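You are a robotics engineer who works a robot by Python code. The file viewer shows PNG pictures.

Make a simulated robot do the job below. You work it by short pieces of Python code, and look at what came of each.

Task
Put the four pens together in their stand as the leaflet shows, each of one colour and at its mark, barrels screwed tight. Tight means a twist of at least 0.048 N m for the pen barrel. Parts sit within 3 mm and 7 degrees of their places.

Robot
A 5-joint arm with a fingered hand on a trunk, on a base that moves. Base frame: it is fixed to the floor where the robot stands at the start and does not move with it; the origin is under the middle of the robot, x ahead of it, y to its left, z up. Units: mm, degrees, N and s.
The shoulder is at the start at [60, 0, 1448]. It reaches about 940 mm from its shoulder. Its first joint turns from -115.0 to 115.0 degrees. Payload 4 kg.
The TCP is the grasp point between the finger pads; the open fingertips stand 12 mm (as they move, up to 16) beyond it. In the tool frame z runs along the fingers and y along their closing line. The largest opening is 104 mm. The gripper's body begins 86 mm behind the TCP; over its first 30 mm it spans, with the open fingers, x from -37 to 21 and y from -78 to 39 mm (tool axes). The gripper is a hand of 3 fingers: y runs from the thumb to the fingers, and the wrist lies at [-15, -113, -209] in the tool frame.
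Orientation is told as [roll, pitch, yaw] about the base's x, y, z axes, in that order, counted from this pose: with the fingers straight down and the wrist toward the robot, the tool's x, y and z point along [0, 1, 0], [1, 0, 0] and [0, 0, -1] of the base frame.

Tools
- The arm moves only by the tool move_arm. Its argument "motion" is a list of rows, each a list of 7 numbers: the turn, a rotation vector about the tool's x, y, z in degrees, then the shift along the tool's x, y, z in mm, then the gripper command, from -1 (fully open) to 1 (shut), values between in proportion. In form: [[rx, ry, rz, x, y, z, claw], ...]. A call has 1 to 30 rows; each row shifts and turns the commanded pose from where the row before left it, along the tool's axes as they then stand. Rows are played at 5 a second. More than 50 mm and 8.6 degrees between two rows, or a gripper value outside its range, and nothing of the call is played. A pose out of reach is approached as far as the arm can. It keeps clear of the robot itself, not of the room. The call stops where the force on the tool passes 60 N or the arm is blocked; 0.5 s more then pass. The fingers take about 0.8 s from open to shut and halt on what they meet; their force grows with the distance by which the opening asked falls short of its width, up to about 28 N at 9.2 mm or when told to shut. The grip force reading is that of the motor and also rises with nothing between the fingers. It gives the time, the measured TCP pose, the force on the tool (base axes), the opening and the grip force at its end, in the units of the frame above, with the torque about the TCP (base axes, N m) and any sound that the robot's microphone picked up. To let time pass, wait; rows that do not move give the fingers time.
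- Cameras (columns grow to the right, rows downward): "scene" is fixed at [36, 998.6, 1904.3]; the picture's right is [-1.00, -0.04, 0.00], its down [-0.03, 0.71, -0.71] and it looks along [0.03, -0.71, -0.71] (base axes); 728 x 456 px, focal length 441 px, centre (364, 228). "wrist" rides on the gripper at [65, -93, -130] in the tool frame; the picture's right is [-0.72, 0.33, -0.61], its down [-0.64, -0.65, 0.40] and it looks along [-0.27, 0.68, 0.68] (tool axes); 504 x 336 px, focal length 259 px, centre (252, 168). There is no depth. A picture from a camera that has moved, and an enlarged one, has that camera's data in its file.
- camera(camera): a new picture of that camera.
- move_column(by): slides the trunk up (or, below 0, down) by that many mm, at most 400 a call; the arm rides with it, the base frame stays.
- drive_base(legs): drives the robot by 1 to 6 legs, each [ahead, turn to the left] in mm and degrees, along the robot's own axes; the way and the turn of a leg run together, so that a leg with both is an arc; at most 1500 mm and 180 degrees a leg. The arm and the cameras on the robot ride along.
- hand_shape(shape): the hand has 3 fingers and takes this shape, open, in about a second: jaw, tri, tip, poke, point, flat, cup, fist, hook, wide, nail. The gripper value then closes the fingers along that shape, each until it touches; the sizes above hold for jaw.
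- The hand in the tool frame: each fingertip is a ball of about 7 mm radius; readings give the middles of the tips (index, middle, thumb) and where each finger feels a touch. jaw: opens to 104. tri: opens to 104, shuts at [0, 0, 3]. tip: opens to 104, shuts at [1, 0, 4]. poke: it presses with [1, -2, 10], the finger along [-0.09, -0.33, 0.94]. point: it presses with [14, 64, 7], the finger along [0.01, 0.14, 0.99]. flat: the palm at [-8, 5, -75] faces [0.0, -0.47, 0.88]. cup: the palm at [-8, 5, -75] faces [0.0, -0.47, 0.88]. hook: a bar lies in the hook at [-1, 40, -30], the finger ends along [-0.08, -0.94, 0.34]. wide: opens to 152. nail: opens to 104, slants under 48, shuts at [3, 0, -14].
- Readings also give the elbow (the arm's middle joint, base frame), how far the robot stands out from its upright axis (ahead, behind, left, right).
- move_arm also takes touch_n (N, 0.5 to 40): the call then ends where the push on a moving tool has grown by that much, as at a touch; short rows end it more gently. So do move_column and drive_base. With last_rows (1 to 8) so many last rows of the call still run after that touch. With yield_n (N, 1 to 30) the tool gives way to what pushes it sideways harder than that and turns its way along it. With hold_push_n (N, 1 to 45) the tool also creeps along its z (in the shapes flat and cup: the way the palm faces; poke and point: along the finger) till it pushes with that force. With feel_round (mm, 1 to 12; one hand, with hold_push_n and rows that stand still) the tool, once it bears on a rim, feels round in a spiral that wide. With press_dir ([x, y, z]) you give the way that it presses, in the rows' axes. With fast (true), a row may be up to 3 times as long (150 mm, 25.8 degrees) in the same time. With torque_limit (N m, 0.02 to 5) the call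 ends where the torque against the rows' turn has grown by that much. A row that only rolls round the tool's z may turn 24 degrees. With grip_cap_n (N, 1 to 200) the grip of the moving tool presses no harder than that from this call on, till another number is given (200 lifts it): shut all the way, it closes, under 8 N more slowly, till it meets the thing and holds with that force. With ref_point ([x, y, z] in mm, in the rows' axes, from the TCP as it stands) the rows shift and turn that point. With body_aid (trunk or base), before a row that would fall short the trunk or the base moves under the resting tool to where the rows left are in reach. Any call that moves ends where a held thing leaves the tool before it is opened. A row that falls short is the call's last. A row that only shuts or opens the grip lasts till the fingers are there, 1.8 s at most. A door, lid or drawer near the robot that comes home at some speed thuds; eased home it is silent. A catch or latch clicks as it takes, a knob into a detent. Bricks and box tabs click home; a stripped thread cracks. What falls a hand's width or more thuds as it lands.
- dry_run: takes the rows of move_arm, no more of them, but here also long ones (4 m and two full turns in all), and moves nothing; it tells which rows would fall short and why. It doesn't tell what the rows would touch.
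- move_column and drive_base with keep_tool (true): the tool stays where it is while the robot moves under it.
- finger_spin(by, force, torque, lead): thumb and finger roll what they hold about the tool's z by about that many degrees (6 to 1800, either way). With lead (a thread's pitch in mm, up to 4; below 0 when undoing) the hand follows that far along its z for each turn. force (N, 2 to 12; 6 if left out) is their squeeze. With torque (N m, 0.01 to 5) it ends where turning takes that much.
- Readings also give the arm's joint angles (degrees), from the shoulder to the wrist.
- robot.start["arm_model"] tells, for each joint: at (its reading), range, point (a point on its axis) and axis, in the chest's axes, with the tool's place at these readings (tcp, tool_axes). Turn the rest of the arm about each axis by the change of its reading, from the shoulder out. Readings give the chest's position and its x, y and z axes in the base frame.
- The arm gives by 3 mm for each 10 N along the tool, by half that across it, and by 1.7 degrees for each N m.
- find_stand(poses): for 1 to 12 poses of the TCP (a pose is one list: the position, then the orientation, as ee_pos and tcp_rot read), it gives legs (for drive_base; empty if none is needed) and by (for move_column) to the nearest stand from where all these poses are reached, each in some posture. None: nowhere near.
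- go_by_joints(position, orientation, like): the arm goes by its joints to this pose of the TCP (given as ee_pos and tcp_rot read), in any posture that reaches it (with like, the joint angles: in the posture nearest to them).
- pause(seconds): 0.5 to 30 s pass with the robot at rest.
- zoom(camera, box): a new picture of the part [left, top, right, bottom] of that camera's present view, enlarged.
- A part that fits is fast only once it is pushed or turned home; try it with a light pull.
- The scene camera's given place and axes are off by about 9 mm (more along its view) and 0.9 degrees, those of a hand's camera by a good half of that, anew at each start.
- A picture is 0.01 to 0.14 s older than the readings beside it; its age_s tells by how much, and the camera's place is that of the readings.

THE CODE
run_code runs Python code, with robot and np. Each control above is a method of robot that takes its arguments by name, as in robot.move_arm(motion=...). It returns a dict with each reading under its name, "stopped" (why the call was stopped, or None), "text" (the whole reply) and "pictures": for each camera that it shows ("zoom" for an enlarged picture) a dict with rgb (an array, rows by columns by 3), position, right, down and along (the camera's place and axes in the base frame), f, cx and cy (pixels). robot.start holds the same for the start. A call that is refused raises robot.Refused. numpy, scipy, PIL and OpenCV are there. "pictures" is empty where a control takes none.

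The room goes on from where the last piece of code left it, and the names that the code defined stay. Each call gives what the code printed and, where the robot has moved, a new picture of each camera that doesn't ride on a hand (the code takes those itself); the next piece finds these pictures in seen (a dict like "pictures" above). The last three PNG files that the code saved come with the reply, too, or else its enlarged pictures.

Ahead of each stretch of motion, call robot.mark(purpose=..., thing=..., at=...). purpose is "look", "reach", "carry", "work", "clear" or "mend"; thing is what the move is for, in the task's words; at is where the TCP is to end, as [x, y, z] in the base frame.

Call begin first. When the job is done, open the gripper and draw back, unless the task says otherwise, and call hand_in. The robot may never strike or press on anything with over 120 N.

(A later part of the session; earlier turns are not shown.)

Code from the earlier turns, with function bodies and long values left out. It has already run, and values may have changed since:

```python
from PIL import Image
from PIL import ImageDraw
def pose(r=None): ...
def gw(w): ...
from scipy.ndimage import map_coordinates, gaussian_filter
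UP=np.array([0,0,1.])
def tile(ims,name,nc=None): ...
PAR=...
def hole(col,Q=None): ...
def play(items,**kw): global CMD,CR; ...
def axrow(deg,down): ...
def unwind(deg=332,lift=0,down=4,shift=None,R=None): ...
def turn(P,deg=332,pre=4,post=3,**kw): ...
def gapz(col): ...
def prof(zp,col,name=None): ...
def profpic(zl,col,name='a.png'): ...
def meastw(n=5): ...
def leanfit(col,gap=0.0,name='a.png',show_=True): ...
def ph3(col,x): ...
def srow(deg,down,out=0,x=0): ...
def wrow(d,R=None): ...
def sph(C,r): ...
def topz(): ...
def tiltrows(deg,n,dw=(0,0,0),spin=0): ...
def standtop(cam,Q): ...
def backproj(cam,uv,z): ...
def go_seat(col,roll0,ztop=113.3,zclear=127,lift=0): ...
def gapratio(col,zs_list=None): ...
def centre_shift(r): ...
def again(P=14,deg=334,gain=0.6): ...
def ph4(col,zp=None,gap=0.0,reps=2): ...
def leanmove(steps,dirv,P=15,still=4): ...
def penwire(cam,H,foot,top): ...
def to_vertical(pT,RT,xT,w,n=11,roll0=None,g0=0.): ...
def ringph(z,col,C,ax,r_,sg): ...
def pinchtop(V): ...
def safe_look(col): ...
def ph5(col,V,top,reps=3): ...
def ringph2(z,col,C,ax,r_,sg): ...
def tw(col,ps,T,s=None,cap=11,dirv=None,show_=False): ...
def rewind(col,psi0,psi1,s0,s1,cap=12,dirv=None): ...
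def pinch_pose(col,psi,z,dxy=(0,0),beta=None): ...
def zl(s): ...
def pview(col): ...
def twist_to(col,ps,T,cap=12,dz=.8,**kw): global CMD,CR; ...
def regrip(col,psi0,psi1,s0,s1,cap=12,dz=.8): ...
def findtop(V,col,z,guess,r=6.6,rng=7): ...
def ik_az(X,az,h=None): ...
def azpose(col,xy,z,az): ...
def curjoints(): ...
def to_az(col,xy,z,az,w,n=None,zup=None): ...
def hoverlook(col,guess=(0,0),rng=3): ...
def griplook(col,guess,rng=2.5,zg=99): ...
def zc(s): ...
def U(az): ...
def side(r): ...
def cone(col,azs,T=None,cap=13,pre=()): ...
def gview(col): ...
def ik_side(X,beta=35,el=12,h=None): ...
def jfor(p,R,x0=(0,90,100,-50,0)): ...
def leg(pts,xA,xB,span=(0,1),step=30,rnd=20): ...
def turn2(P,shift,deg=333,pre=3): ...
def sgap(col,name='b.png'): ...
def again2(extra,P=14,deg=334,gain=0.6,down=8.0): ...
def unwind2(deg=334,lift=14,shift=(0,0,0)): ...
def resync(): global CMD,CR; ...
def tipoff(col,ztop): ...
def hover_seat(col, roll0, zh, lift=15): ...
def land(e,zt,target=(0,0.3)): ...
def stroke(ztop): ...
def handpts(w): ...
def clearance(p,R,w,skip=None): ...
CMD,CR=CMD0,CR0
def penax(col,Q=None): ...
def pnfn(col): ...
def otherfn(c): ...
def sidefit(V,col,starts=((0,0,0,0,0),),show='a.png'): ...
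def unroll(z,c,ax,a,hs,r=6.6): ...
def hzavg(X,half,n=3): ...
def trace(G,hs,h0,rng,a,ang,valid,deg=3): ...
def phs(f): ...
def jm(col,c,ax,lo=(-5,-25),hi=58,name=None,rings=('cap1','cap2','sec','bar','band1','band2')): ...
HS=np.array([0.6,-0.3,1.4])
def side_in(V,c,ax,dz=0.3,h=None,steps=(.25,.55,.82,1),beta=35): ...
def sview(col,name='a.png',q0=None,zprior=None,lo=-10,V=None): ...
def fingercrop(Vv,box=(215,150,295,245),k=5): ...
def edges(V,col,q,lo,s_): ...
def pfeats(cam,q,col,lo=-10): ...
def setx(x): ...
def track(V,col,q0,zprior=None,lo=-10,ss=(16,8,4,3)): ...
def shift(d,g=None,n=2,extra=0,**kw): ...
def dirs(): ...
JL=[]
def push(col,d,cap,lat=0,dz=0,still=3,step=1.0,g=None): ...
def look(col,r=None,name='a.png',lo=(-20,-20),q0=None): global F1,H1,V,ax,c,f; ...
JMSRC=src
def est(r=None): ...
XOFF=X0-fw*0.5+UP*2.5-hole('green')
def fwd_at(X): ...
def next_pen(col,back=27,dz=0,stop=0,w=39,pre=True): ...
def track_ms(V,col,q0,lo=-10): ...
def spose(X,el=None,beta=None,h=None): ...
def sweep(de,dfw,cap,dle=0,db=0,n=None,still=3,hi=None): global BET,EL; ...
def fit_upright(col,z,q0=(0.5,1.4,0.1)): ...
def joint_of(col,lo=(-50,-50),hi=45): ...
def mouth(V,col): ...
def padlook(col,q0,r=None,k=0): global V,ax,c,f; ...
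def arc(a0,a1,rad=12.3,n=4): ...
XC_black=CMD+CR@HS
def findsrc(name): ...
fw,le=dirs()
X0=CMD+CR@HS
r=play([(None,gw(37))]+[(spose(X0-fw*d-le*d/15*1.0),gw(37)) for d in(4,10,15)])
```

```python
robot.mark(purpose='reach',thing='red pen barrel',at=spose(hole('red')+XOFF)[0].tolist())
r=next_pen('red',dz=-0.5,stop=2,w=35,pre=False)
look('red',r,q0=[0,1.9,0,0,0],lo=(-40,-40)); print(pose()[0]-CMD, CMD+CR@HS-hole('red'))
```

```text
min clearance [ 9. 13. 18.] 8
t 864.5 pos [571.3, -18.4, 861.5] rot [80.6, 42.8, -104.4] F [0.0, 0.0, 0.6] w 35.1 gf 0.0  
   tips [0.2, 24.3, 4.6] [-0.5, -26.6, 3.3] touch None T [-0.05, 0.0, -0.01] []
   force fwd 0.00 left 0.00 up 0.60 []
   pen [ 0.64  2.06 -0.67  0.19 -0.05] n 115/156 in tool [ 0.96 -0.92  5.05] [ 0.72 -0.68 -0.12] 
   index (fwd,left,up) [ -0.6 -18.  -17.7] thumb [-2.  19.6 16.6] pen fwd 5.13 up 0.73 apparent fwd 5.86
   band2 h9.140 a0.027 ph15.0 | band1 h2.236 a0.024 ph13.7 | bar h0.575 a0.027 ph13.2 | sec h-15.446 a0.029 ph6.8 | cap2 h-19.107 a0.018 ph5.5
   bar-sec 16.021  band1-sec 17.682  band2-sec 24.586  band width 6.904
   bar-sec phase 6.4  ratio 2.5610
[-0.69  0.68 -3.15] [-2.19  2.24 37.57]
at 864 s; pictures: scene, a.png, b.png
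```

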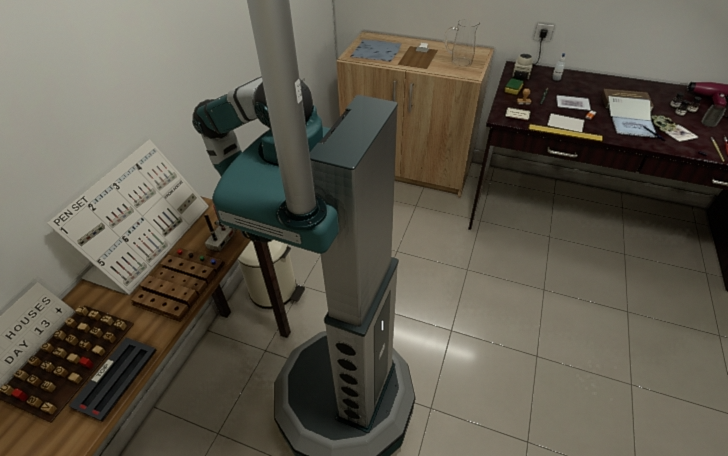

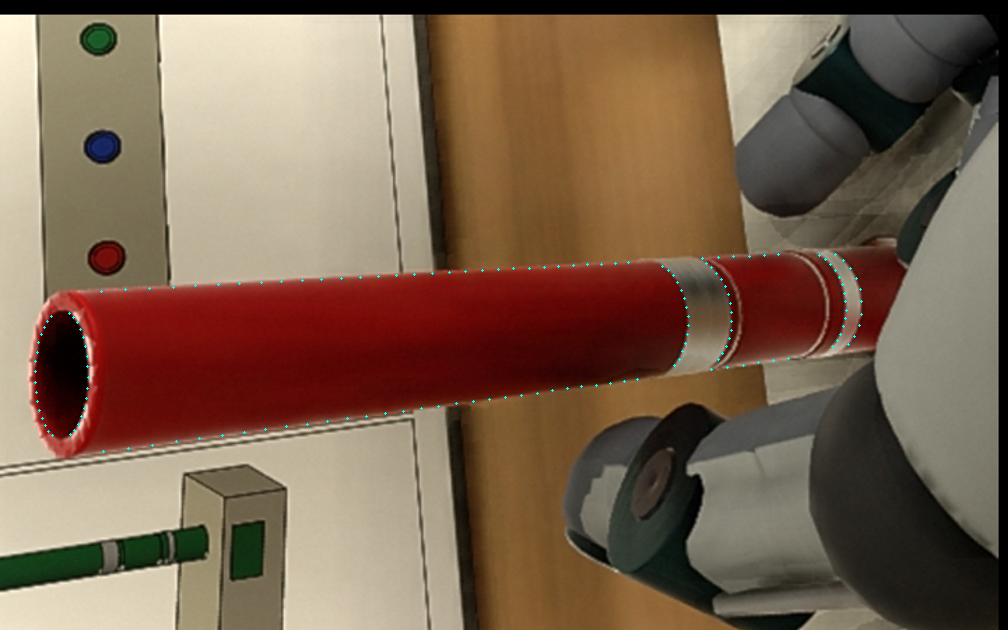

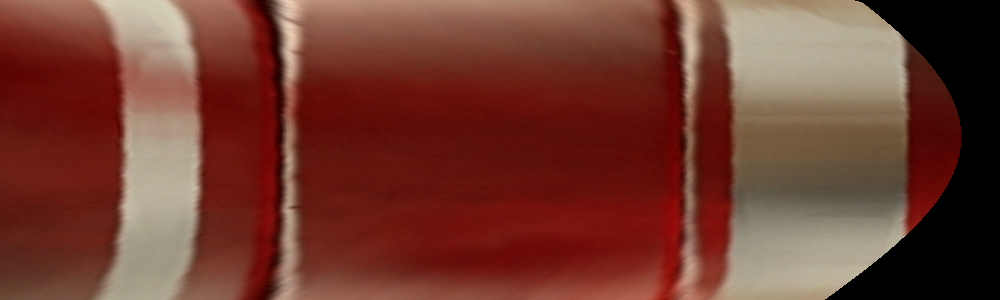

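```python
fw,le=dirs(); X0=CMD+CR@HS; X1=X0+fw*3.8-UP*0.3
robot.mark(purpose='work',thing='red pen barrel',at=(CMD+(X1-X0)+fw*10).tolist())
r=play([(spose(X0+(X1-X0)*k),gw(31)) for k in(.5,1)]+[(None,1)],grip_cap_n=12)
r=play([(None,1)]*2,grip_cap_n=18); r=play([(None,1)]*3,grip_cap_n=24)
P0=PAR['pn'].copy()
look('red',r,q0=np.r_[P0[:2]+[-0.6,-0.9],2.0,-0.8,-1.8],lo=(5,-15)); est()
```

```text
t 866.5 pos [573.7, -20.2, 861.5] rot [80.7, 42.9, -104.2] F [0.0, -1.8, 0.1] w 15.8 gf 11.5  
   tips [2.5, 13.1, 3.5] [-1.3, -12.6, 2.2] touch [[-0.6, 9.7, 2.8], None, [2.1, -10.2, -1.6]] T [-0.1, 0.02, -0.02] []
t 867.4 pos [575.4, -21.7, 861.7] rot [80.7, 42.8, -104.2] F [1.5, -4.5, 1.6] w 11.2 gf 10.2  
   tips [2.3, 11.0, 3.7] [-1.0, -11.4, 2.1] touch [[-1.2, 9.3, 2.9], None, [1.0, -7.6, -1.0]] T [-0.15, -0.01, -0.02] ['mean force: [0.68, -2.09, 0.18]']
t 868.3 pos [576.6, -22.3, 863.2] rot [80.8, 42.7, -104.2] F [3.7, -3.8, 0.6] w 11.1 gf 23.8  
   tips [0.8, 10.5, 3.6] [-1.4, -10.3, 1.4] touch [[-0.2, 7.3, 1.4], None, [-0.6, -8.1, -2.6]] T [-0.18, 0.02, 0.01] ['mean force: [2.3, -3.63, 0.4]']
   force fwd 3.13 left -2.95 up 0.40 []
   pen [-4.1   0.09  1.87 -5.3  -1.98] n 111/144 in tool [ 0.93 -1.27 -5.25] [ 0.75 -0.63 -0.2 ] 
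   index (fwd,left,up) [ 8.5 -7.6 -9.3] thumb [5.8 9.5 2.6] pen fwd -4.82 up 2.56 apparent fwd -2.79
   band2 h9.188 a0.033 ph14.6 | band1 h2.188 a0.031 ph14.8 | bar h0.603 a0.032 ph13.9 | sec h-15.375 a0.051 ph12.4 | cap2 h-19.205 a0.040 ph12.4
   bar-sec 15.978  band1-sec 17.564  band2-sec 24.563  band width 6.999
   bar-sec phase 1.5  ratio 2.5093
   touch idx [ 6.1 -4.8 -7.6] thumb [2.2 6.7 2.6] alpha [52. 18.] couple 176 G 25.0 T 7.0  twist est 0.083
at 868 s; pictures: scene, a.png, b.png
```

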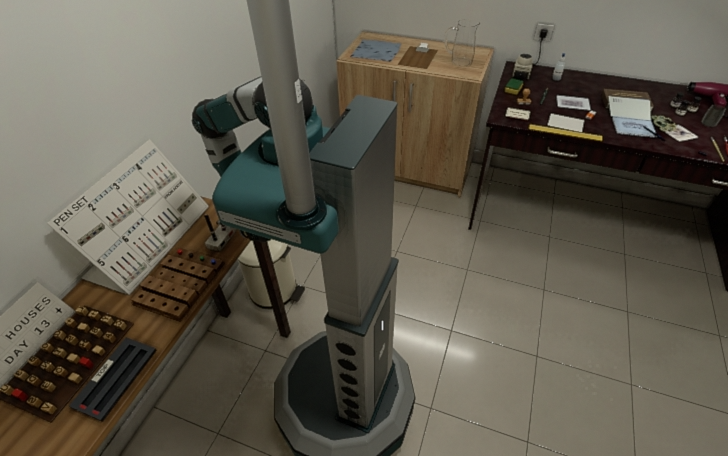

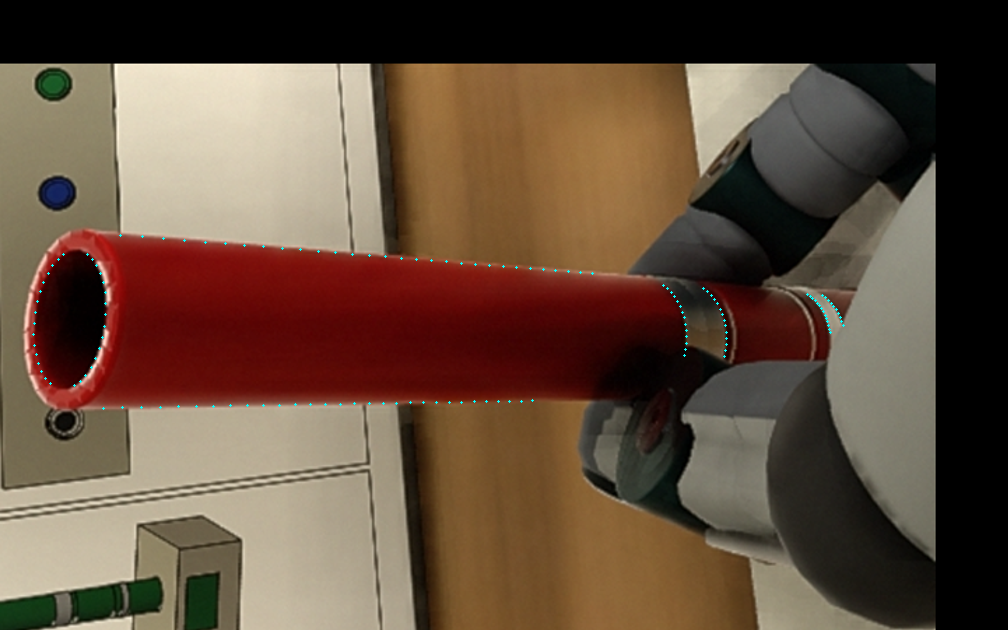

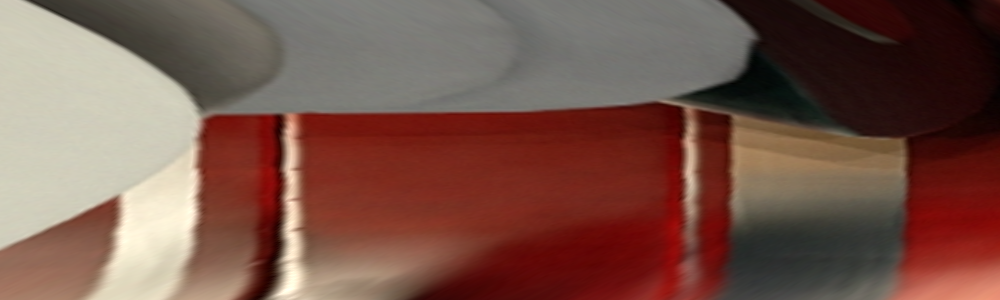

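```python
fw,le=dirs(); r=shift(fw*5+le*0.5,n=4,extra=3,grip_cap_n=26)
look('red',r,q0=PAR['pn']+np.r_[fw[:2]*3,0,fw[:2]*3],lo=(5,-15)); est()
```

```text
t 869.8 pos [577.4, -22.4, 862.9] rot [80.7, 42.6, -103.9] F [-1.2, -3.6, -0.2] w 10.5 gf 25.8  
   tips [1.5, 9.3, 3.1] [0.3, -8.6, 0.3] touch [[0.4, 8.6, -1.7], None, [2.8, -6.4, -3.3]] T [-0.2, 0.06, -0.01] ['mean force: [-0.88, -3.75, -0.15]']
   force fwd 0.05 left -3.85 up -0.15 []
   pen [-4.66 -1.48  2.63 -4.59 -3.75] n 107/144 in tool [ 2.26 -0.46 -6.91] [ 0.77 -0.61 -0.19] 
   index (fwd,left,up) [ 9.5 -5.8 -8.5] thumb [6.5 8.6 2.1] pen fwd -6.17 up 3.31 apparent fwd -3.45
   band2 h9.211 a0.030 ph0.7 | band1 h2.203 a0.032 ph14.8 | bar h0.598 a0.038 ph14.4 | sec h-15.384 a0.038 ph3.6 | cap2 h-19.179 a0.047 ph2.7
   bar-sec 15.982  band1-sec 17.587  band2-sec 24.595  band width 7.008
   bar-sec phase 10.8  ratio 2.5094
   touch idx [ 4.6 -5.3 -8. ] thumb [3.6 4.9 3.4] alpha [41. 37.] couple 209 G 26.1 T 8.5  twist est 0.104
at 870 s; pictures: scene, a.png, b.png
```

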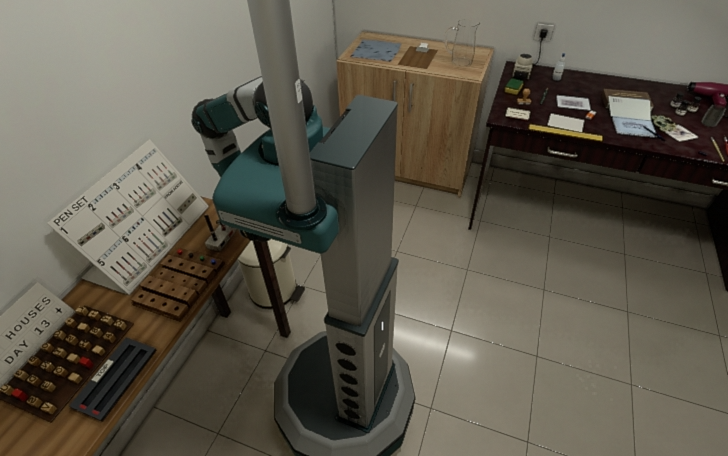

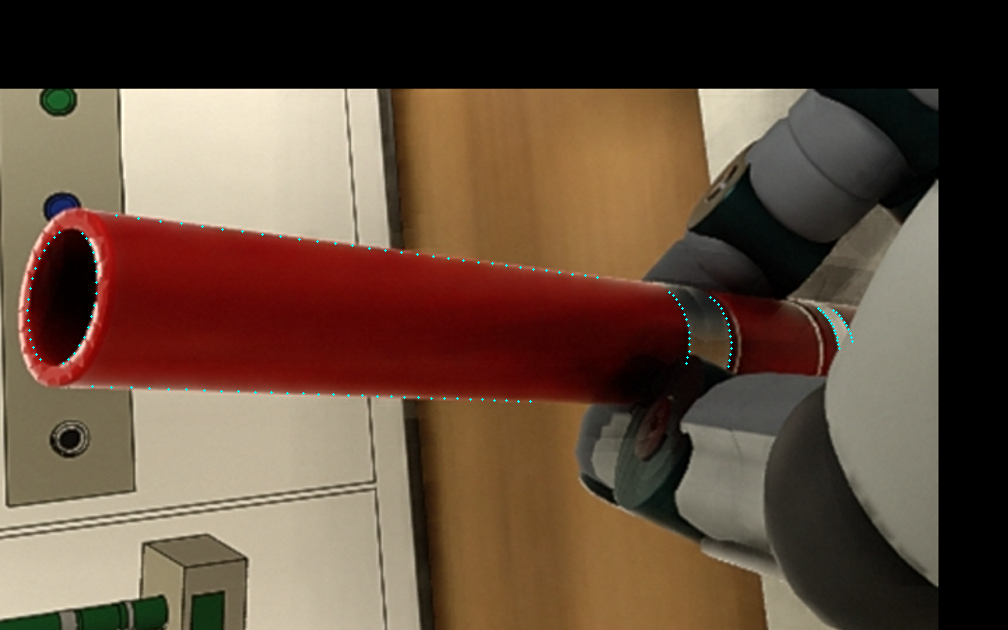

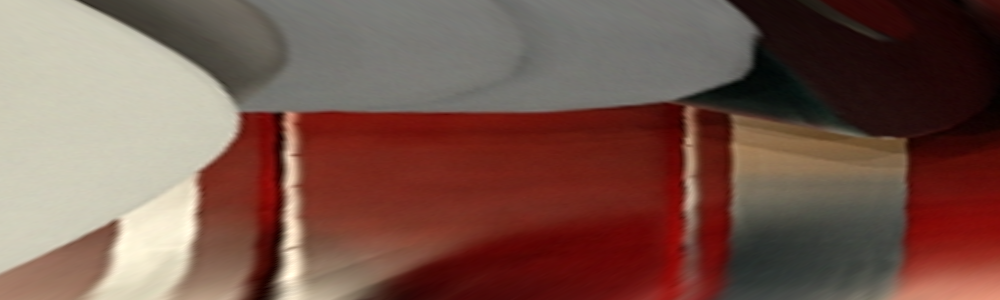

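```python
fw,le=dirs(); r=shift(fw*3+le*0.3,n=3,extra=3,grip_cap_n=26)
look('red',r,q0=PAR['pn']+np.r_[fw[:2]*2,0,fw[:2]*2],lo=(5,-15)); est()
```

```text
t 871.2 pos [581.6, -22.2, 862.7] rot [80.6, 42.6, -103.7] F [-1.0, -5.0, 0.5] w 10.4 gf 26.1  
   tips [1.5, 9.3, 3.1] [0.3, -8.6, 0.3] touch [[0.6, 9.5, -1.8], None, [2.8, -7.3, -3.0]] T [-0.23, 0.08, 0.04] ['mean force: [-1.19, -4.18, 0.04]']
   force fwd -0.16 left -4.34 up 0.04 []
   pen [-0.72 -1.71  2.77 -1.33 -4.92] n 109/144 in tool [ 3.02 -0.46 -7.39] [ 0.78 -0.61 -0.13] 
   index (fwd,left,up) [10.1 -5.8 -8.5] thumb [7.1 8.9 1.8] pen fwd -6.79 up 3.62 apparent fwd -3.46
   band2 h9.240 a0.025 ph0.2 | band1 h2.210 a0.027 ph0.1 | bar h0.558 a0.034 ph14.9 | sec h-15.474 a0.034 ph5.4 | cap2 h-19.111 a0.059 ph4.4
   bar-sec 16.032  band1-sec 17.685  band2-sec 24.714  band width 7.030
   bar-sec phase 9.6  ratio 2.5157
   touch idx [ 5.1 -5.9 -8.7] thumb [4.3 6.  3.4] alpha [41. 36.] couple 242 G 27.3 T 7.4  twist est 0.108
at 871 s; pictures: scene, a.png, b.png
```

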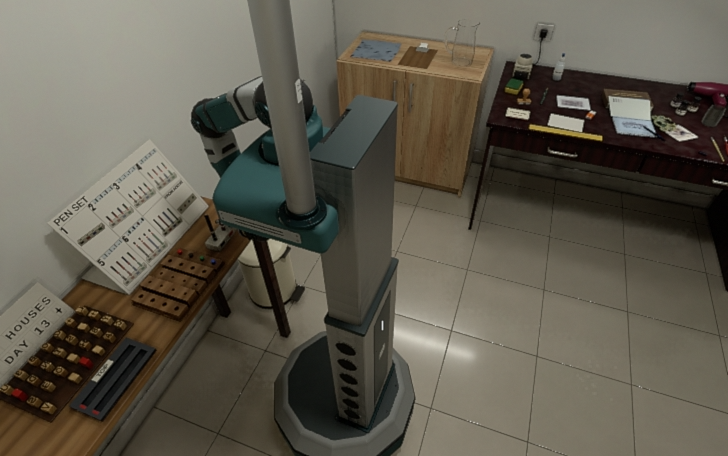

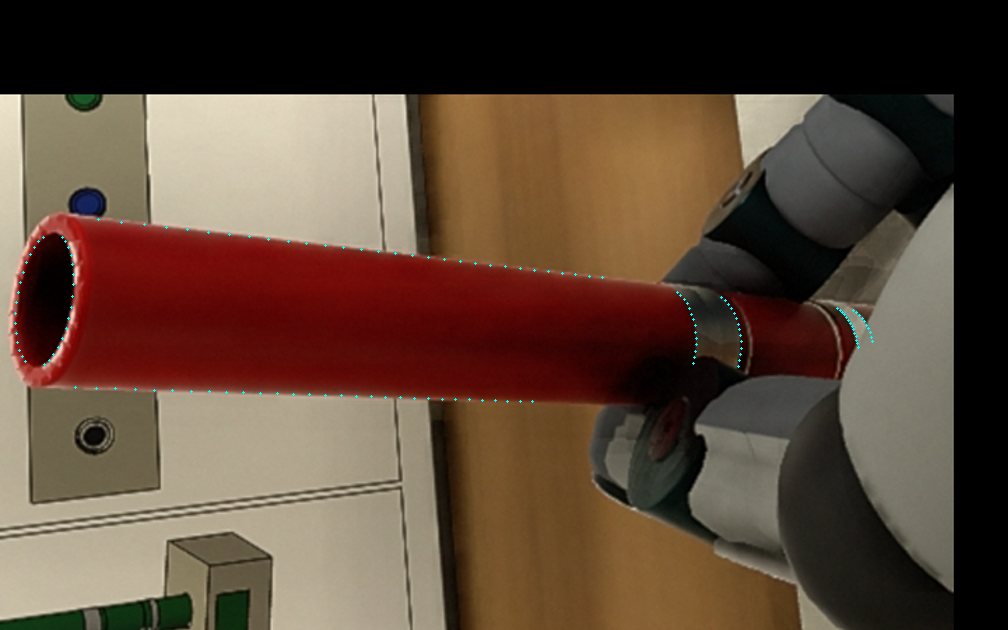

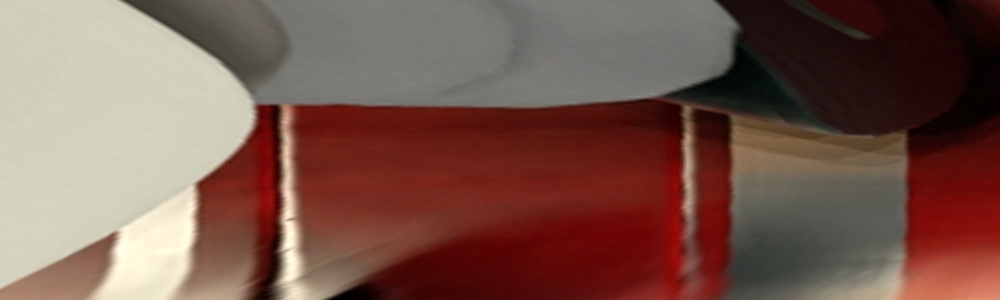

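```python
fw,le=dirs(); X0=CMD+CR@HS
robot.mark(purpose='clear',thing='red pen barrel',at=(CMD-fw*15).tolist())
r=play([(None,gw(37))]+[(spose(X0-fw*d-le*d/15*0.6),gw(37)) for d in(4,10,15)])
look('red',r,q0=[0.5,1.9,0,0,0],lo=(-40,-40))
robot.mark(purpose='reach',thing='blue pen barrel',at=spose(hole('blue')+XOFF)[0].tolist())
r=next_pen('blue',dz=-0.5,stop=2,w=35,pre=False)
look('blue',r,q0=[0.5,1.9,0,0,0],lo=(-40,-40)); print(pose()[0]-CMD, CMD+CR@HS-hole('blue'))
```

```text
t 874.1 pos [566.8, -17.2, 864.1] rot [80.1, 42.7, -104.7] F [0.6, 0.2, -0.7] w 39.4 gf 0.1  
   tips [0.0, 25.6, 3.6] [-0.1, -25.3, 3.9] touch None T [0.02, -0.06, -0.02] []
   force fwd 0.53 left 0.35 up -0.70 []
   pen [-1.26  2.36 -0.14  0.05 -0.03] n 122/156 in tool [0.83 0.5  6.89] [ 0.72 -0.68 -0.12] 
   index (fwd,left,up) [ -3.4 -18.3 -17.2] thumb [-3.1 19.2 17.2] pen fwd 6.93 up -0.59 apparent fwd 6.35
   band2 h9.051 a0.028 ph14.0 | band1 h2.233 a0.025 ph10.6 | bar h0.569 a0.027 ph10.3 | sec h-15.438 a0.033 ph3.1 | cap2 h-19.107 a0.018 ph1.0
   bar-sec 16.007  band1-sec 17.672  band2-sec 24.489  band width 6.818
   bar-sec phase 7.1  ratio 2.5920
min clearance [10. 15. 18.] 8
t 876.2 pos [555.7, -65.9, 862.5] rot [80.4, 42.8, -110.6] F [0.2, 0.7, 0.1] w 31.6 gf 0.1  
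   tips [0.8, 24.2, 4.1] [0.0, -24.8, 3.2] touch None T [0.0, -0.01, -0.01] []
   force fwd -0.06 left 0.73 up 0.10 []
   pen [ 1.04  1.79 -0.43  0.1  -0.  ] n 124/156 in tool [ 0.84 -0.7   4.92] [ 0.72 -0.68 -0.12] 
   index (fwd,left,up) [ -0.8 -18.3 -16.9] thumb [-1.8 18.  16. ] pen fwd 4.99 up 0.49 apparent fwd 5.48
   band2 h9.217 a0.030 ph8.0 | band1 h2.232 a0.022 ph7.0 | bar h0.571 a0.025 ph7.4 | sec h-15.412 a0.030 ph4.3 | cap2 h-19.089 a0.019 ph5.0
   bar-sec 15.984  band1-sec 17.644  band2-sec 24.629  band width 6.985
   bar-sec phase 3.1  ratio 2.5260
[-0.91  0.37 -2.15] [-2.13  2.44 37.57]
at 876 s; pictures: scene, a.png, b.png
```

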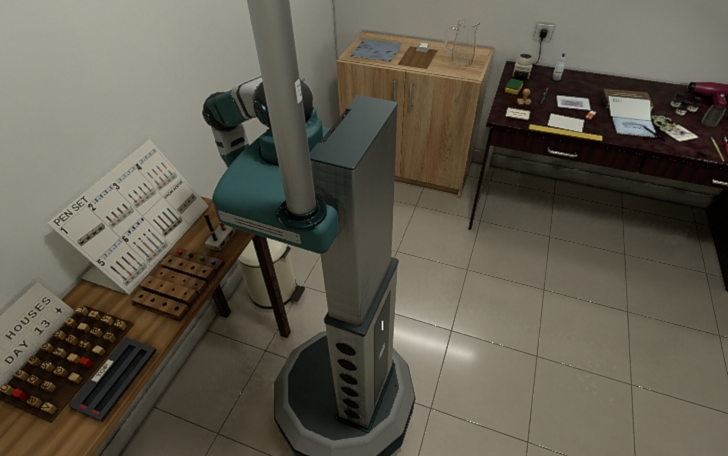

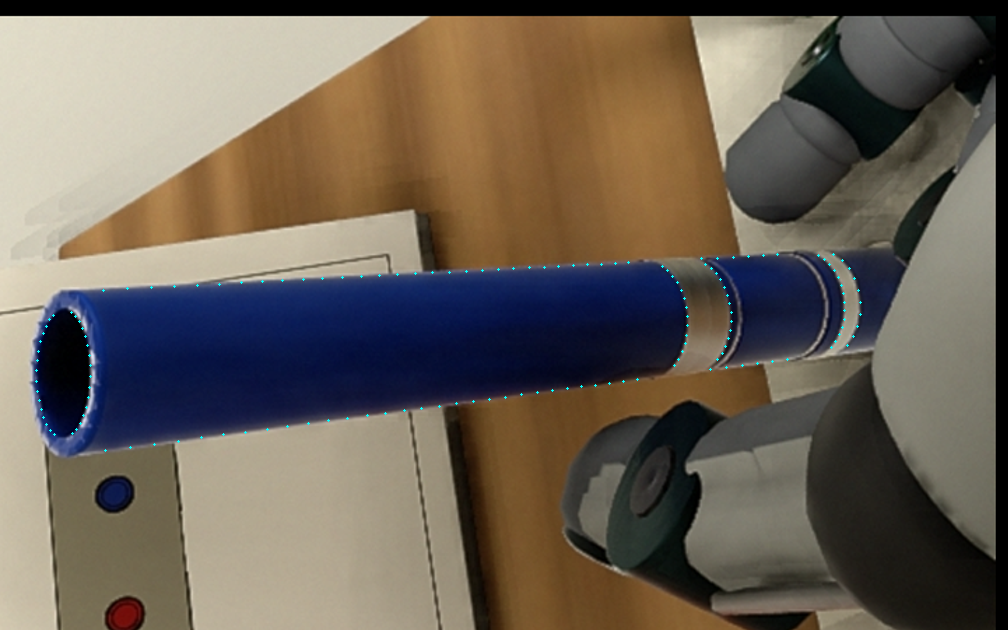

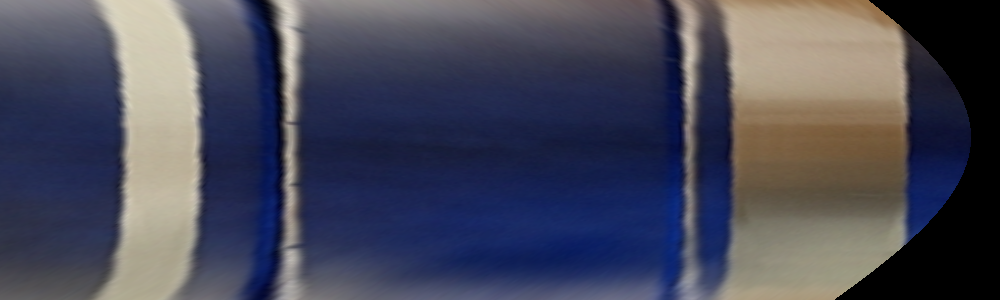

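```python
fw,le=dirs(); X0=CMD+CR@HS; X1=X0+fw*3.4+le*0.7-UP*0.5
robot.mark(purpose='work',thing='blue pen barrel',at=(CMD+(X1-X0)+fw*9).tolist())
r=play([(spose(X0+(X1-X0)*k),gw(31)) for k in(.5,1)]+[(None,1)],grip_cap_n=12)
r=play([(None,1)]*2,grip_cap_n=18); r=play([(None,1)]*3,grip_cap_n=24)
P0=PAR['pn'].copy()
look('blue',r,q0=np.r_[P0[:2]+[-2,-0.9],2.0,-2,-1.8],lo=(5,-15)); est()
```

```text
t 878.1 pos [558.2, -66.8, 861.6] rot [80.5, 42.8, -110.6] F [-0.2, -1.8, 0.7] w 16.1 gf 12.4  
   tips [0.9, 13.5, 3.4] [-1.0, -13.9, 2.2] touch [[-1.9, 10.3, 2.4], None, [2.0, -11.0, -1.6]] T [-0.11, 0.06, 0.0] []
t 878.7 pos [557.7, -69.6, 863.2] rot [80.6, 42.7, -110.6] F [0.1, -3.2, 0.1] w 14.1 gf 18.3  
   tips [0.2, 11.6, 4.1] [-0.9, -13.4, 2.0] touch [[-2.2, 9.6, 3.2], None, [1.5, -9.7, -1.9]] T [-0.16, 0.06, -0.01] ['mean force: [0.39, -2.97, -0.14]']
t 879.3 pos [558.3, -68.5, 862.3] rot [80.5, 42.6, -110.5] F [1.4, -4.1, 0.1] w 12.0 gf 24.0  
   tips [1.5, 11.6, 3.8] [-1.8, -11.2, 1.5] touch [[-1.9, 8.8, 2.2], None, [1.4, -9.3, -2.0]] T [-0.25, 0.05, -0.03] ['mean force: [0.77, -3.21, 0.11]']
   force fwd 1.84 left -2.74 up 0.11 []
   pen [-3.35  1.1   1.6  -4.87 -1.16] n 113/144 in tool [ 0.95 -1.4  -2.82] [ 0.74 -0.64 -0.2 ] 
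   index (fwd,left,up) [ 6.5 -9.3 -9.2] thumb [3.5 9.9 3.4] pen fwd -2.48 up 2.16 apparent fwd -0.72
   band2 h9.182 a0.033 ph7.3 | band1 h2.191 a0.031 ph7.3 | bar h0.592 a0.035 ph6.6 | sec h-15.329 a0.039 ph4.4 | cap2 h-19.144 a0.037 ph2.2
   bar-sec 15.920  band1-sec 17.520  band2-sec 24.510  band width 6.990
   bar-sec phase 2.2  ratio 2.5064
   touch idx [ 4.1 -5.3 -9.6] thumb [0.9 5.9 5.2] alpha [38.  9.] couple 250 G 23.7 T 9.0  twist est 0.054
at 879 s; pictures: scene, a.png, b.png
```

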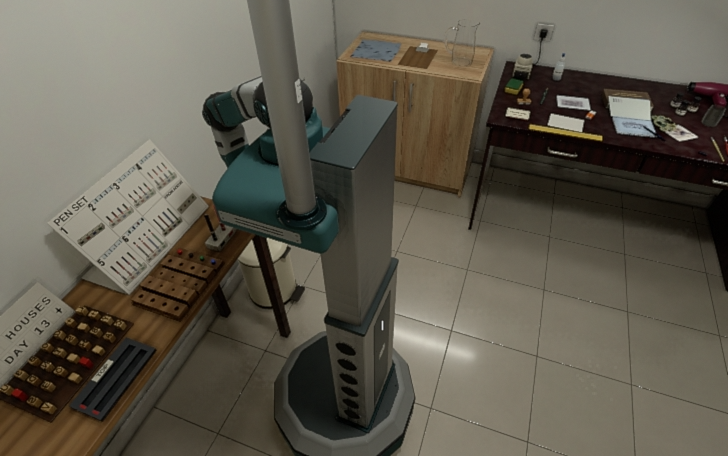

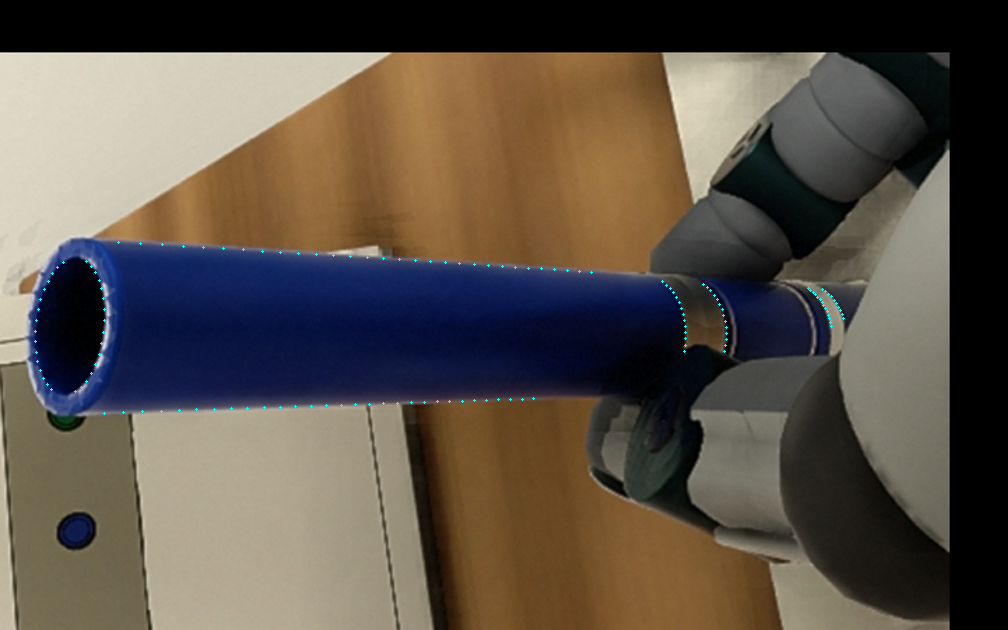

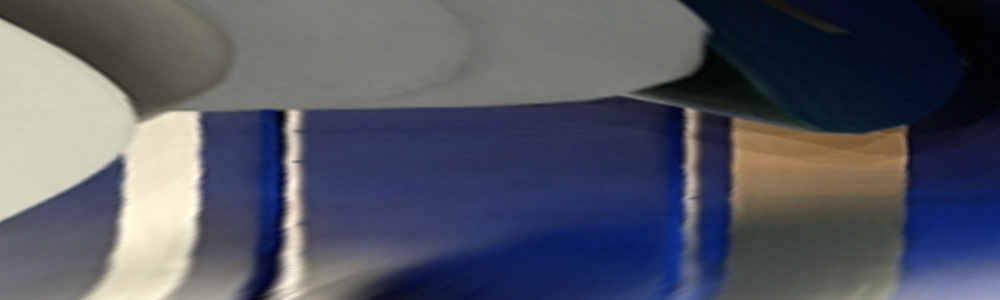

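```python
fw,le=dirs(); r=shift(fw*8+le*0.8,n=6,extra=3,grip_cap_n=26)
look('blue',r,q0=PAR['pn']+np.r_[fw[:2]*4,0.8,fw[:2]*4-le[:2]*2],lo=(5,-15)); est()
```

```text
t 881.2 pos [565.6, -70.0, 862.8] rot [80.4, 42.7, -110.0] F [-1.2, -3.6, -0.3] w 10.8 gf 25.9  
   tips [1.8, 7.7, 2.6] [-0.6, -8.7, 0.0] touch [[-0.4, 8.9, -3.4], None, [0.9, -7.6, -4.0]] T [-0.22, 0.06, 0.02] ['mean force: [-1.12, -3.5, 0.21]']
   force fwd 0.14 left -3.67 up 0.21 []
   pen [-1.5  -0.16  3.85 -2.38 -2.1 ] n 107/144 in tool [ 3.1  -1.44 -8.07] [ 0.75 -0.64 -0.15] 
   index (fwd,left,up) [10.2 -4.8 -8.5] thumb [7.2 8.9 0.6] pen fwd -7.29 up 4.49 apparent fwd -3.39
   band2 h9.184 a0.027 ph0.6 | band1 h2.176 a0.028 ph0.6 | bar h0.554 a0.034 ph0.2 | sec h-15.376 a0.035 ph12.8 | cap2 h-19.157 a0.034 ph9.5
   bar-sec 15.931  band1-sec 17.553  band2-sec 24.560  band width 7.008
   bar-sec phase 2.3  ratio 2.5048
   touch idx [  3.9  -5.1 -10. ] thumb [3.5 6.6 1.7] alpha [37. 28.] couple 226 G 27.3 T 7.8  twist est 0.093
at 881 s; pictures: scene, a.png, b.png
```

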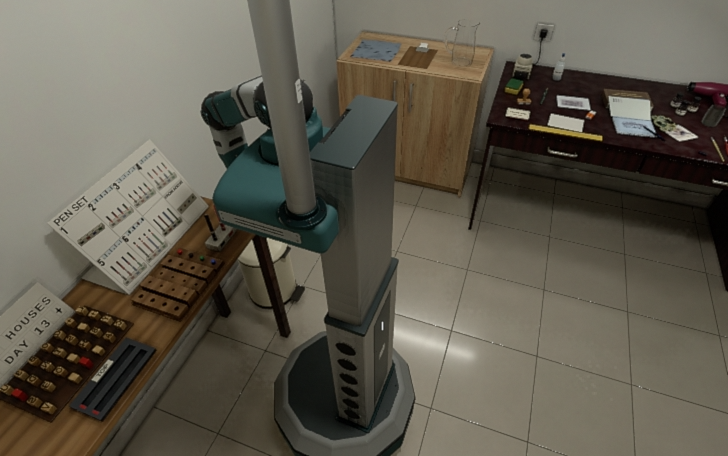

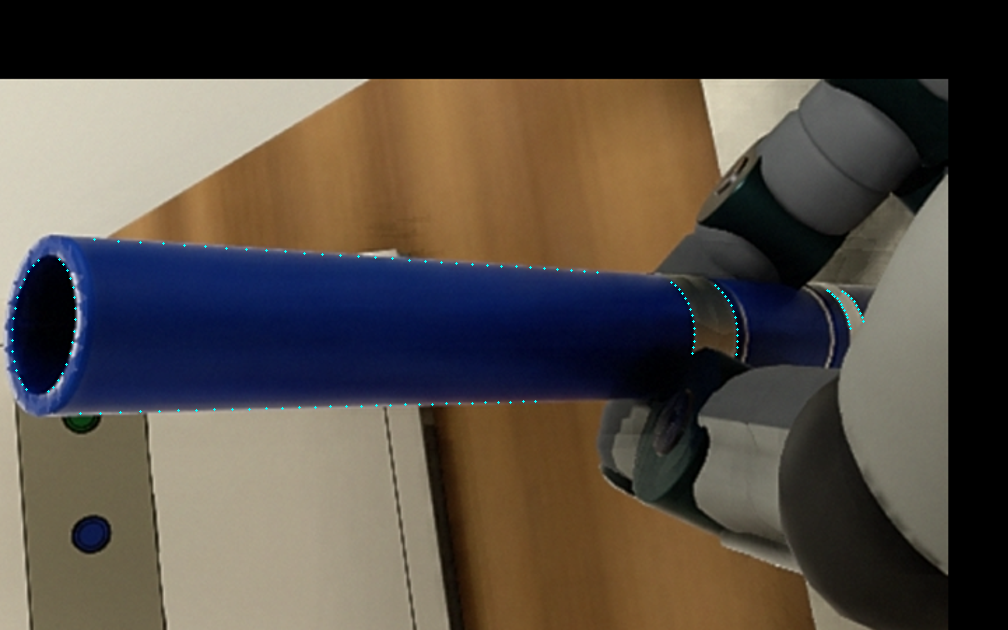

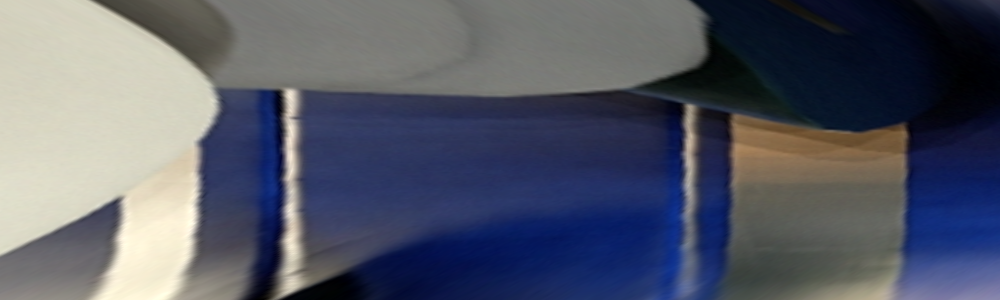

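```python
fw,le=dirs(); X0=CMD+CR@HS
robot.mark(purpose='clear',thing='blue pen barrel',at=(CMD-fw*12).tolist())
r=play([(None,gw(35))]+[(spose(X0-fw*d-le*d/12*0.6),gw(35)) for d in(3,8,11.5)])
look('blue',r,q0=[0.5,1.9,0,0,0],lo=(-40,-40))
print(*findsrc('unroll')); print(JMSRC)
```

```text
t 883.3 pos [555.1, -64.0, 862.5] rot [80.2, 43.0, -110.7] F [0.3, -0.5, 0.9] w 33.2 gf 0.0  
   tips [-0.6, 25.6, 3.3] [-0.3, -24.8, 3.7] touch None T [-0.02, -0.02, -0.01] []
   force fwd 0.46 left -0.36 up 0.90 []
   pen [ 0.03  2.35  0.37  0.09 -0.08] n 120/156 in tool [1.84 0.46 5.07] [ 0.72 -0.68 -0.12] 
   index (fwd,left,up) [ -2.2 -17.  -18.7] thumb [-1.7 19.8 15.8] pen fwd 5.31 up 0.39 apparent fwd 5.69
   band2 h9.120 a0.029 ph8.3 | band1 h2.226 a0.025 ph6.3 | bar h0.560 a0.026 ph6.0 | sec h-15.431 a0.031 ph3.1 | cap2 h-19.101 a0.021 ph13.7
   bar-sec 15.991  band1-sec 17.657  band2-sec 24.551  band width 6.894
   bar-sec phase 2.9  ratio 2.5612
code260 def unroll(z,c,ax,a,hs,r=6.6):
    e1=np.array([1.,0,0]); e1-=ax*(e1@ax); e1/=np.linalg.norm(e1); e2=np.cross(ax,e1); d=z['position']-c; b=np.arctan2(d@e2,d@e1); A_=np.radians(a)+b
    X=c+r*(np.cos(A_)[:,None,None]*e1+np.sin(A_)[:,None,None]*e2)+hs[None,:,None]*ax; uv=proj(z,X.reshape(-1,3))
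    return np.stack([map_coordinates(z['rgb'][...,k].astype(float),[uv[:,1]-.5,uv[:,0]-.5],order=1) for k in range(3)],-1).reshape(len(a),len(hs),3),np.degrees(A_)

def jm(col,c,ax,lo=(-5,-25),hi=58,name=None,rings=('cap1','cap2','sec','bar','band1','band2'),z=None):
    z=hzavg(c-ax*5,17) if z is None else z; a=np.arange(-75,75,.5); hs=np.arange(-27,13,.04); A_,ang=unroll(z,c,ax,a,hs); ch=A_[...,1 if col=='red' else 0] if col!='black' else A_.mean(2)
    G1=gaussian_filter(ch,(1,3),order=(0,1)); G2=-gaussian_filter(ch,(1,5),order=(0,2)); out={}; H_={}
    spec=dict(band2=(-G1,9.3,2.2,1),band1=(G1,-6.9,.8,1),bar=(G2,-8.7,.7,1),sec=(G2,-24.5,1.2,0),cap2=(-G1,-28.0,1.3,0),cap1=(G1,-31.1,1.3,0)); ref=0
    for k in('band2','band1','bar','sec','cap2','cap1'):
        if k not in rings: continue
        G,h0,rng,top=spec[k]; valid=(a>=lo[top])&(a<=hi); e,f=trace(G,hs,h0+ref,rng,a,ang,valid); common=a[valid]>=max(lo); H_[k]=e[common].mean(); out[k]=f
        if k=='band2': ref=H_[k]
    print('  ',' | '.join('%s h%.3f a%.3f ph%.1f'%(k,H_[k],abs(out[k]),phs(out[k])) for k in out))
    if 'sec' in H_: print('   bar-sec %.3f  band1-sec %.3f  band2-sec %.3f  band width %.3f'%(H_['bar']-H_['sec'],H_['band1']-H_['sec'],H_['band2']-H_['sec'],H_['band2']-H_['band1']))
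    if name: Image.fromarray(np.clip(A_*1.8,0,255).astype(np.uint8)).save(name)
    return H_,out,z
at 883 s; pictures: scene, a.png, b.png
```

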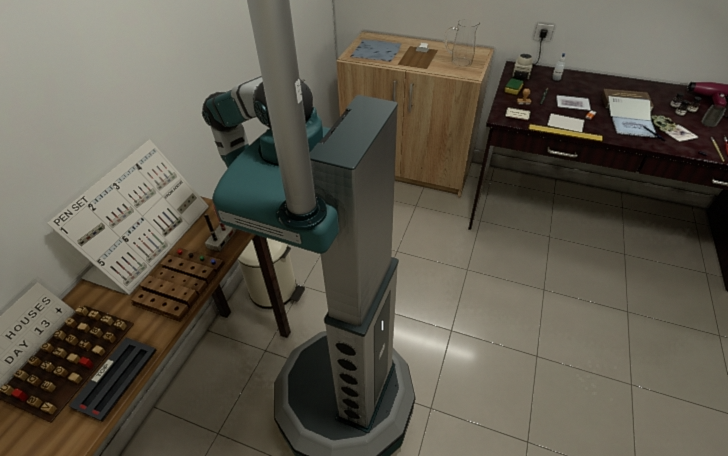

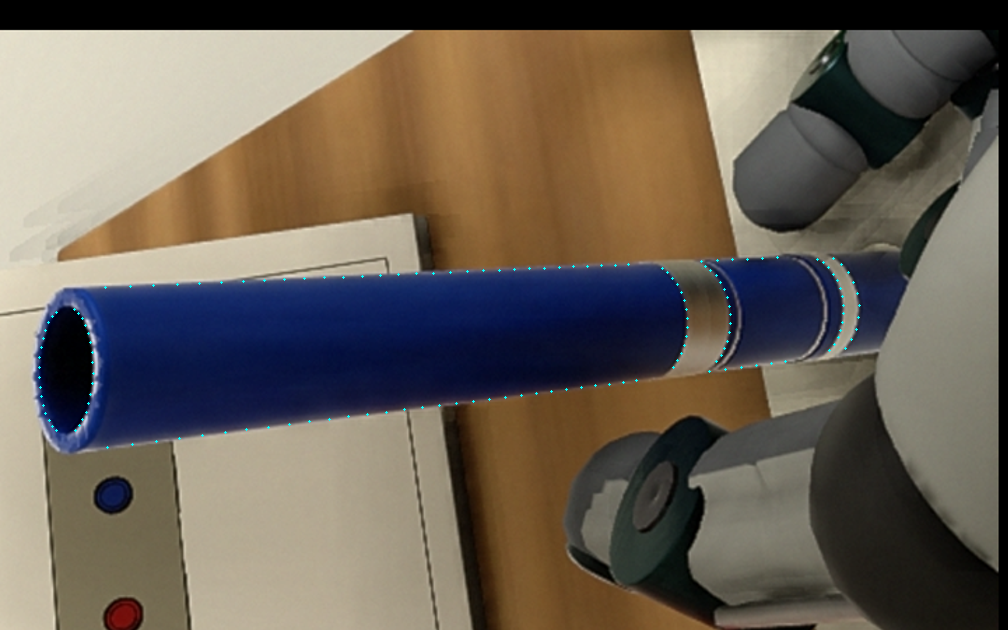

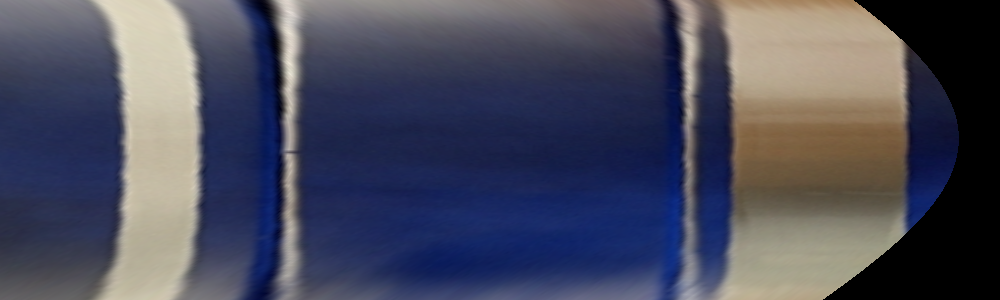

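```python
def localgap(j,plot=None):
    col,t,H,F,z,c_,ax_=j; a=np.arange(-40,58,.5); hs=np.arange(-3,5,.02); A_,ang=unroll(z,c_,ax_,a,hs)
    ch=A_[...,1 if col=='red' else 0] if col!='black' else A_.mean(2)
    # smooth band1 position over azimuth
    G=gaussian_filter(ch,(6,5),order=(0,1)); m=(hs>1.6)&(hs<2.9); e=hs[m][G[:,m].argmax(1)]
    co=np.polyfit(a,e,2); 
    for _ in range(3):
        k=np.abs(e-np.polyval(co,a))<0.08; co=np.polyfit(a[k],e[k],2)
    sh=np.polyval(co,a); h2=np.arange(-4.2,1.2,.02)
    P=np.array([np.interp(h2+s,hs,row) for row,s in zip(ch,sh)]); out=[]
    for lo_,hi_ in((-35,-5),(-5,25),(25,55)):
        p=P[(a>=lo_)&(a<hi_)].mean(0); g=gaussian_filter(p,3,order=1)
        def pk(sg,l,h):
            m=np.where((h2>l)&(h2<h))[0]; i=m[(sg*g)[m].argmax()]; w=np.maximum((sg*g)[i-12:i+13]-0.5*(sg*g)[i],0); return (h2[i-12:i+13]*w).sum()/w.sum()
        out.append((pk(1,-.4,.4)-pk(-1,-3.1,-2.2), pk(-1,-1.6,-1.1)-pk(-1,-3.1,-2.2), pk(1,-2.2,-1.6)-pk(-1,-3.1,-2.2)))
    return np.array(out),P,h2
free=[j for j in JL if round(j[1]) in (784,791,800,808,816,833,844,851,862,864,874,876,883)]
ims=[]
for j in free:
    o,P,h2=localgap(j); print(j[0],round(j[1]),'ph %.1f'%((phs(j[3]['bar'])-phs(j[3]['sec']))%15),'bs %.3f'%(j[2]['bar']-j[2]['sec']),np.round(o.T,3).tolist(),np.round(o.mean(0),3))
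    im=Image.fromarray(np.clip(P[::2]*2.5,0,255).astype(np.uint8)).convert('RGB'); ImageDraw.Draw(im).text((2,2),j[0]+str(round(j[1])),fill=(255,255,0)); ims.append(im)
tile(ims,'a.png',4)
```

```text
green 784 ph 0.3 bs 15.990 [[2.61, 2.63, 2.61], [1.314, 1.295, 1.415], [0.793, 0.818, 0.844]] [2.62 1.34 0.82]
red 791 ph 2.1 bs 16.285 [[2.309, 2.305, 2.925], [1.006, 0.958, 1.737], [0.487, 0.455, 1.123]] [2.51 1.23 0.69]
red 800 ph 13.3 bs 16.145 [[2.809, 2.83, 2.775], [1.512, 1.499, 1.585], [0.984, 0.996, 0.984]] [2.81 1.53 0.99]
red 808 ph 10.0 bs 16.105 [[2.708, 2.741, 2.675], [1.407, 1.409, 1.488], [0.881, 0.915, 0.903]] [2.71 1.44 0.9 ]
red 816 ph 6.2 bs 16.031 [[2.639, 2.653, 2.612], [1.184, 1.172, 1.274], [0.763, 0.78, 0.785]] [2.63 1.21 0.78]
red 833 ph 6.5 bs 16.033 [[2.656, 2.633, 2.622], [1.208, 1.159, 1.291], [0.792, 0.762, 0.798]] [2.64 1.22 0.78]
black 844 ph 0.3 bs 16.138 [[2.788, 2.793, 2.773], [1.314, 1.291, 1.385], [0.905, 0.886, 0.906]] [2.79 1.33 0.9 ]
black 851 ph 6.3 bs 16.037 [[2.656, 2.658, 2.623], [1.148, 1.135, 1.207], [0.754, 0.749, 0.754]] [2.65 1.16 0.75]
black 862 ph 7.8 bs 16.005 [[2.602, 2.605, 2.582], [1.112, 1.087, 1.192], [0.703, 0.697, 0.724]] [2.6  1.13 0.71]
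red 864 ph 6.4 bs 16.021 [[2.657, 2.645, 2.611], [1.169, 1.119, 1.221], [0.778, 0.762, 0.776]] [2.64 1.17 0.77]
red 874 ph 7.1 bs 16.007 [[2.639, 2.615, 2.588], [1.155, 1.1, 1.203], [0.751, 0.717, 0.737]] [2.61 1.15 0.73]
blue 876 ph 3.1 bs 15.984 [[2.602, 2.578, 2.567], [1.126, 1.074, 1.171], [0.706, 0.689, 0.72]] [2.58 1.12 0.7 ]
blue 883 ph 2.9 bs 15.991 [[2.601, 2.593, 2.568], [1.109, 1.078, 1.18], [0.699, 0.691, 0.726]] [2.59 1.12 0.7 ]
at 883 s; pictures: a.png
```

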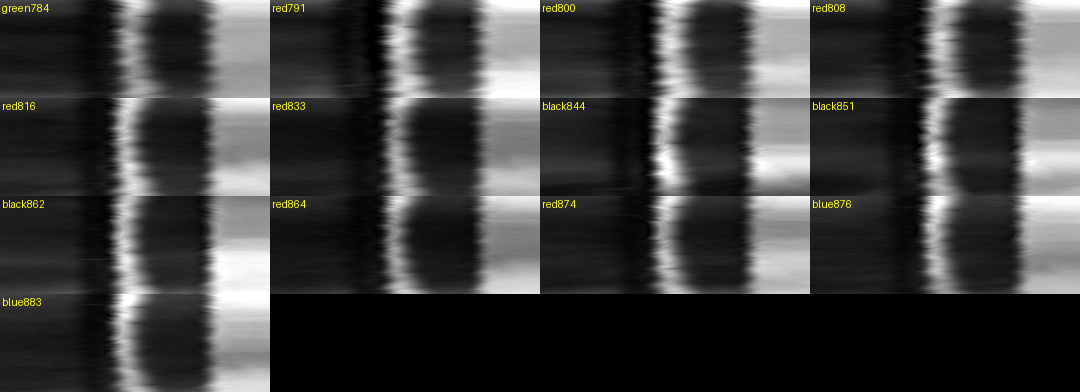

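```python
robot.mark(purpose='reach',thing='green pen barrel',at=spose(hole('green')+XOFF)[0].tolist())
r=next_pen('green',dz=-0.5,stop=2,w=35,pre=False)
look('green',r,q0=[0.8,1.8,0,0,0],lo=(-40,-40)); print(pose()[0]-CMD, CMD+CR@HS-hole('green'))
o,P,h2=localgap(JL[-1]); print(np.round(o.mean(0),3))
```

```text
min clearance [10. 16. 18.] 8
t 885.3 pos [539.9, -112.6, 863.2] rot [80.5, 42.8, -116.1] F [-0.6, -1.1, -0.6] w 33.2 gf 0.0  
   tips [-0.6, 25.6, 3.3] [-0.3, -24.8, 3.7] touch None T [0.04, -0.03, 0.02] []
   force fwd -0.05 left -1.25 up -0.60 []
   pen [ 0.31  1.16 -0.17  0.17 -0.14] n 125/156 in tool [ 1.36 -0.19  5.13] [ 0.72 -0.68 -0.12] 
   index (fwd,left,up) [ -2.1 -17.8 -18.7] thumb [-1.7 19.  15.7] pen fwd 5.28 up 0.52 apparent fwd 5.79
   band2 h9.086 a0.044 ph6.9 | band1 h2.207 a0.018 ph8.8 | bar h0.549 a0.029 ph9.1 | sec h-15.442 a0.030 ph8.8 | cap2 h-19.106 a0.020 ph4.1
   bar-sec 15.991  band1-sec 17.649  band2-sec 24.528  band width 6.879
   bar-sec phase 0.3  ratio 2.5658
[-1.35  0.9  -1.45] [-2.05  2.62 37.57]
[2.69 1.22 0.82]
at 885 s; pictures: scene, a.png, b.png
```

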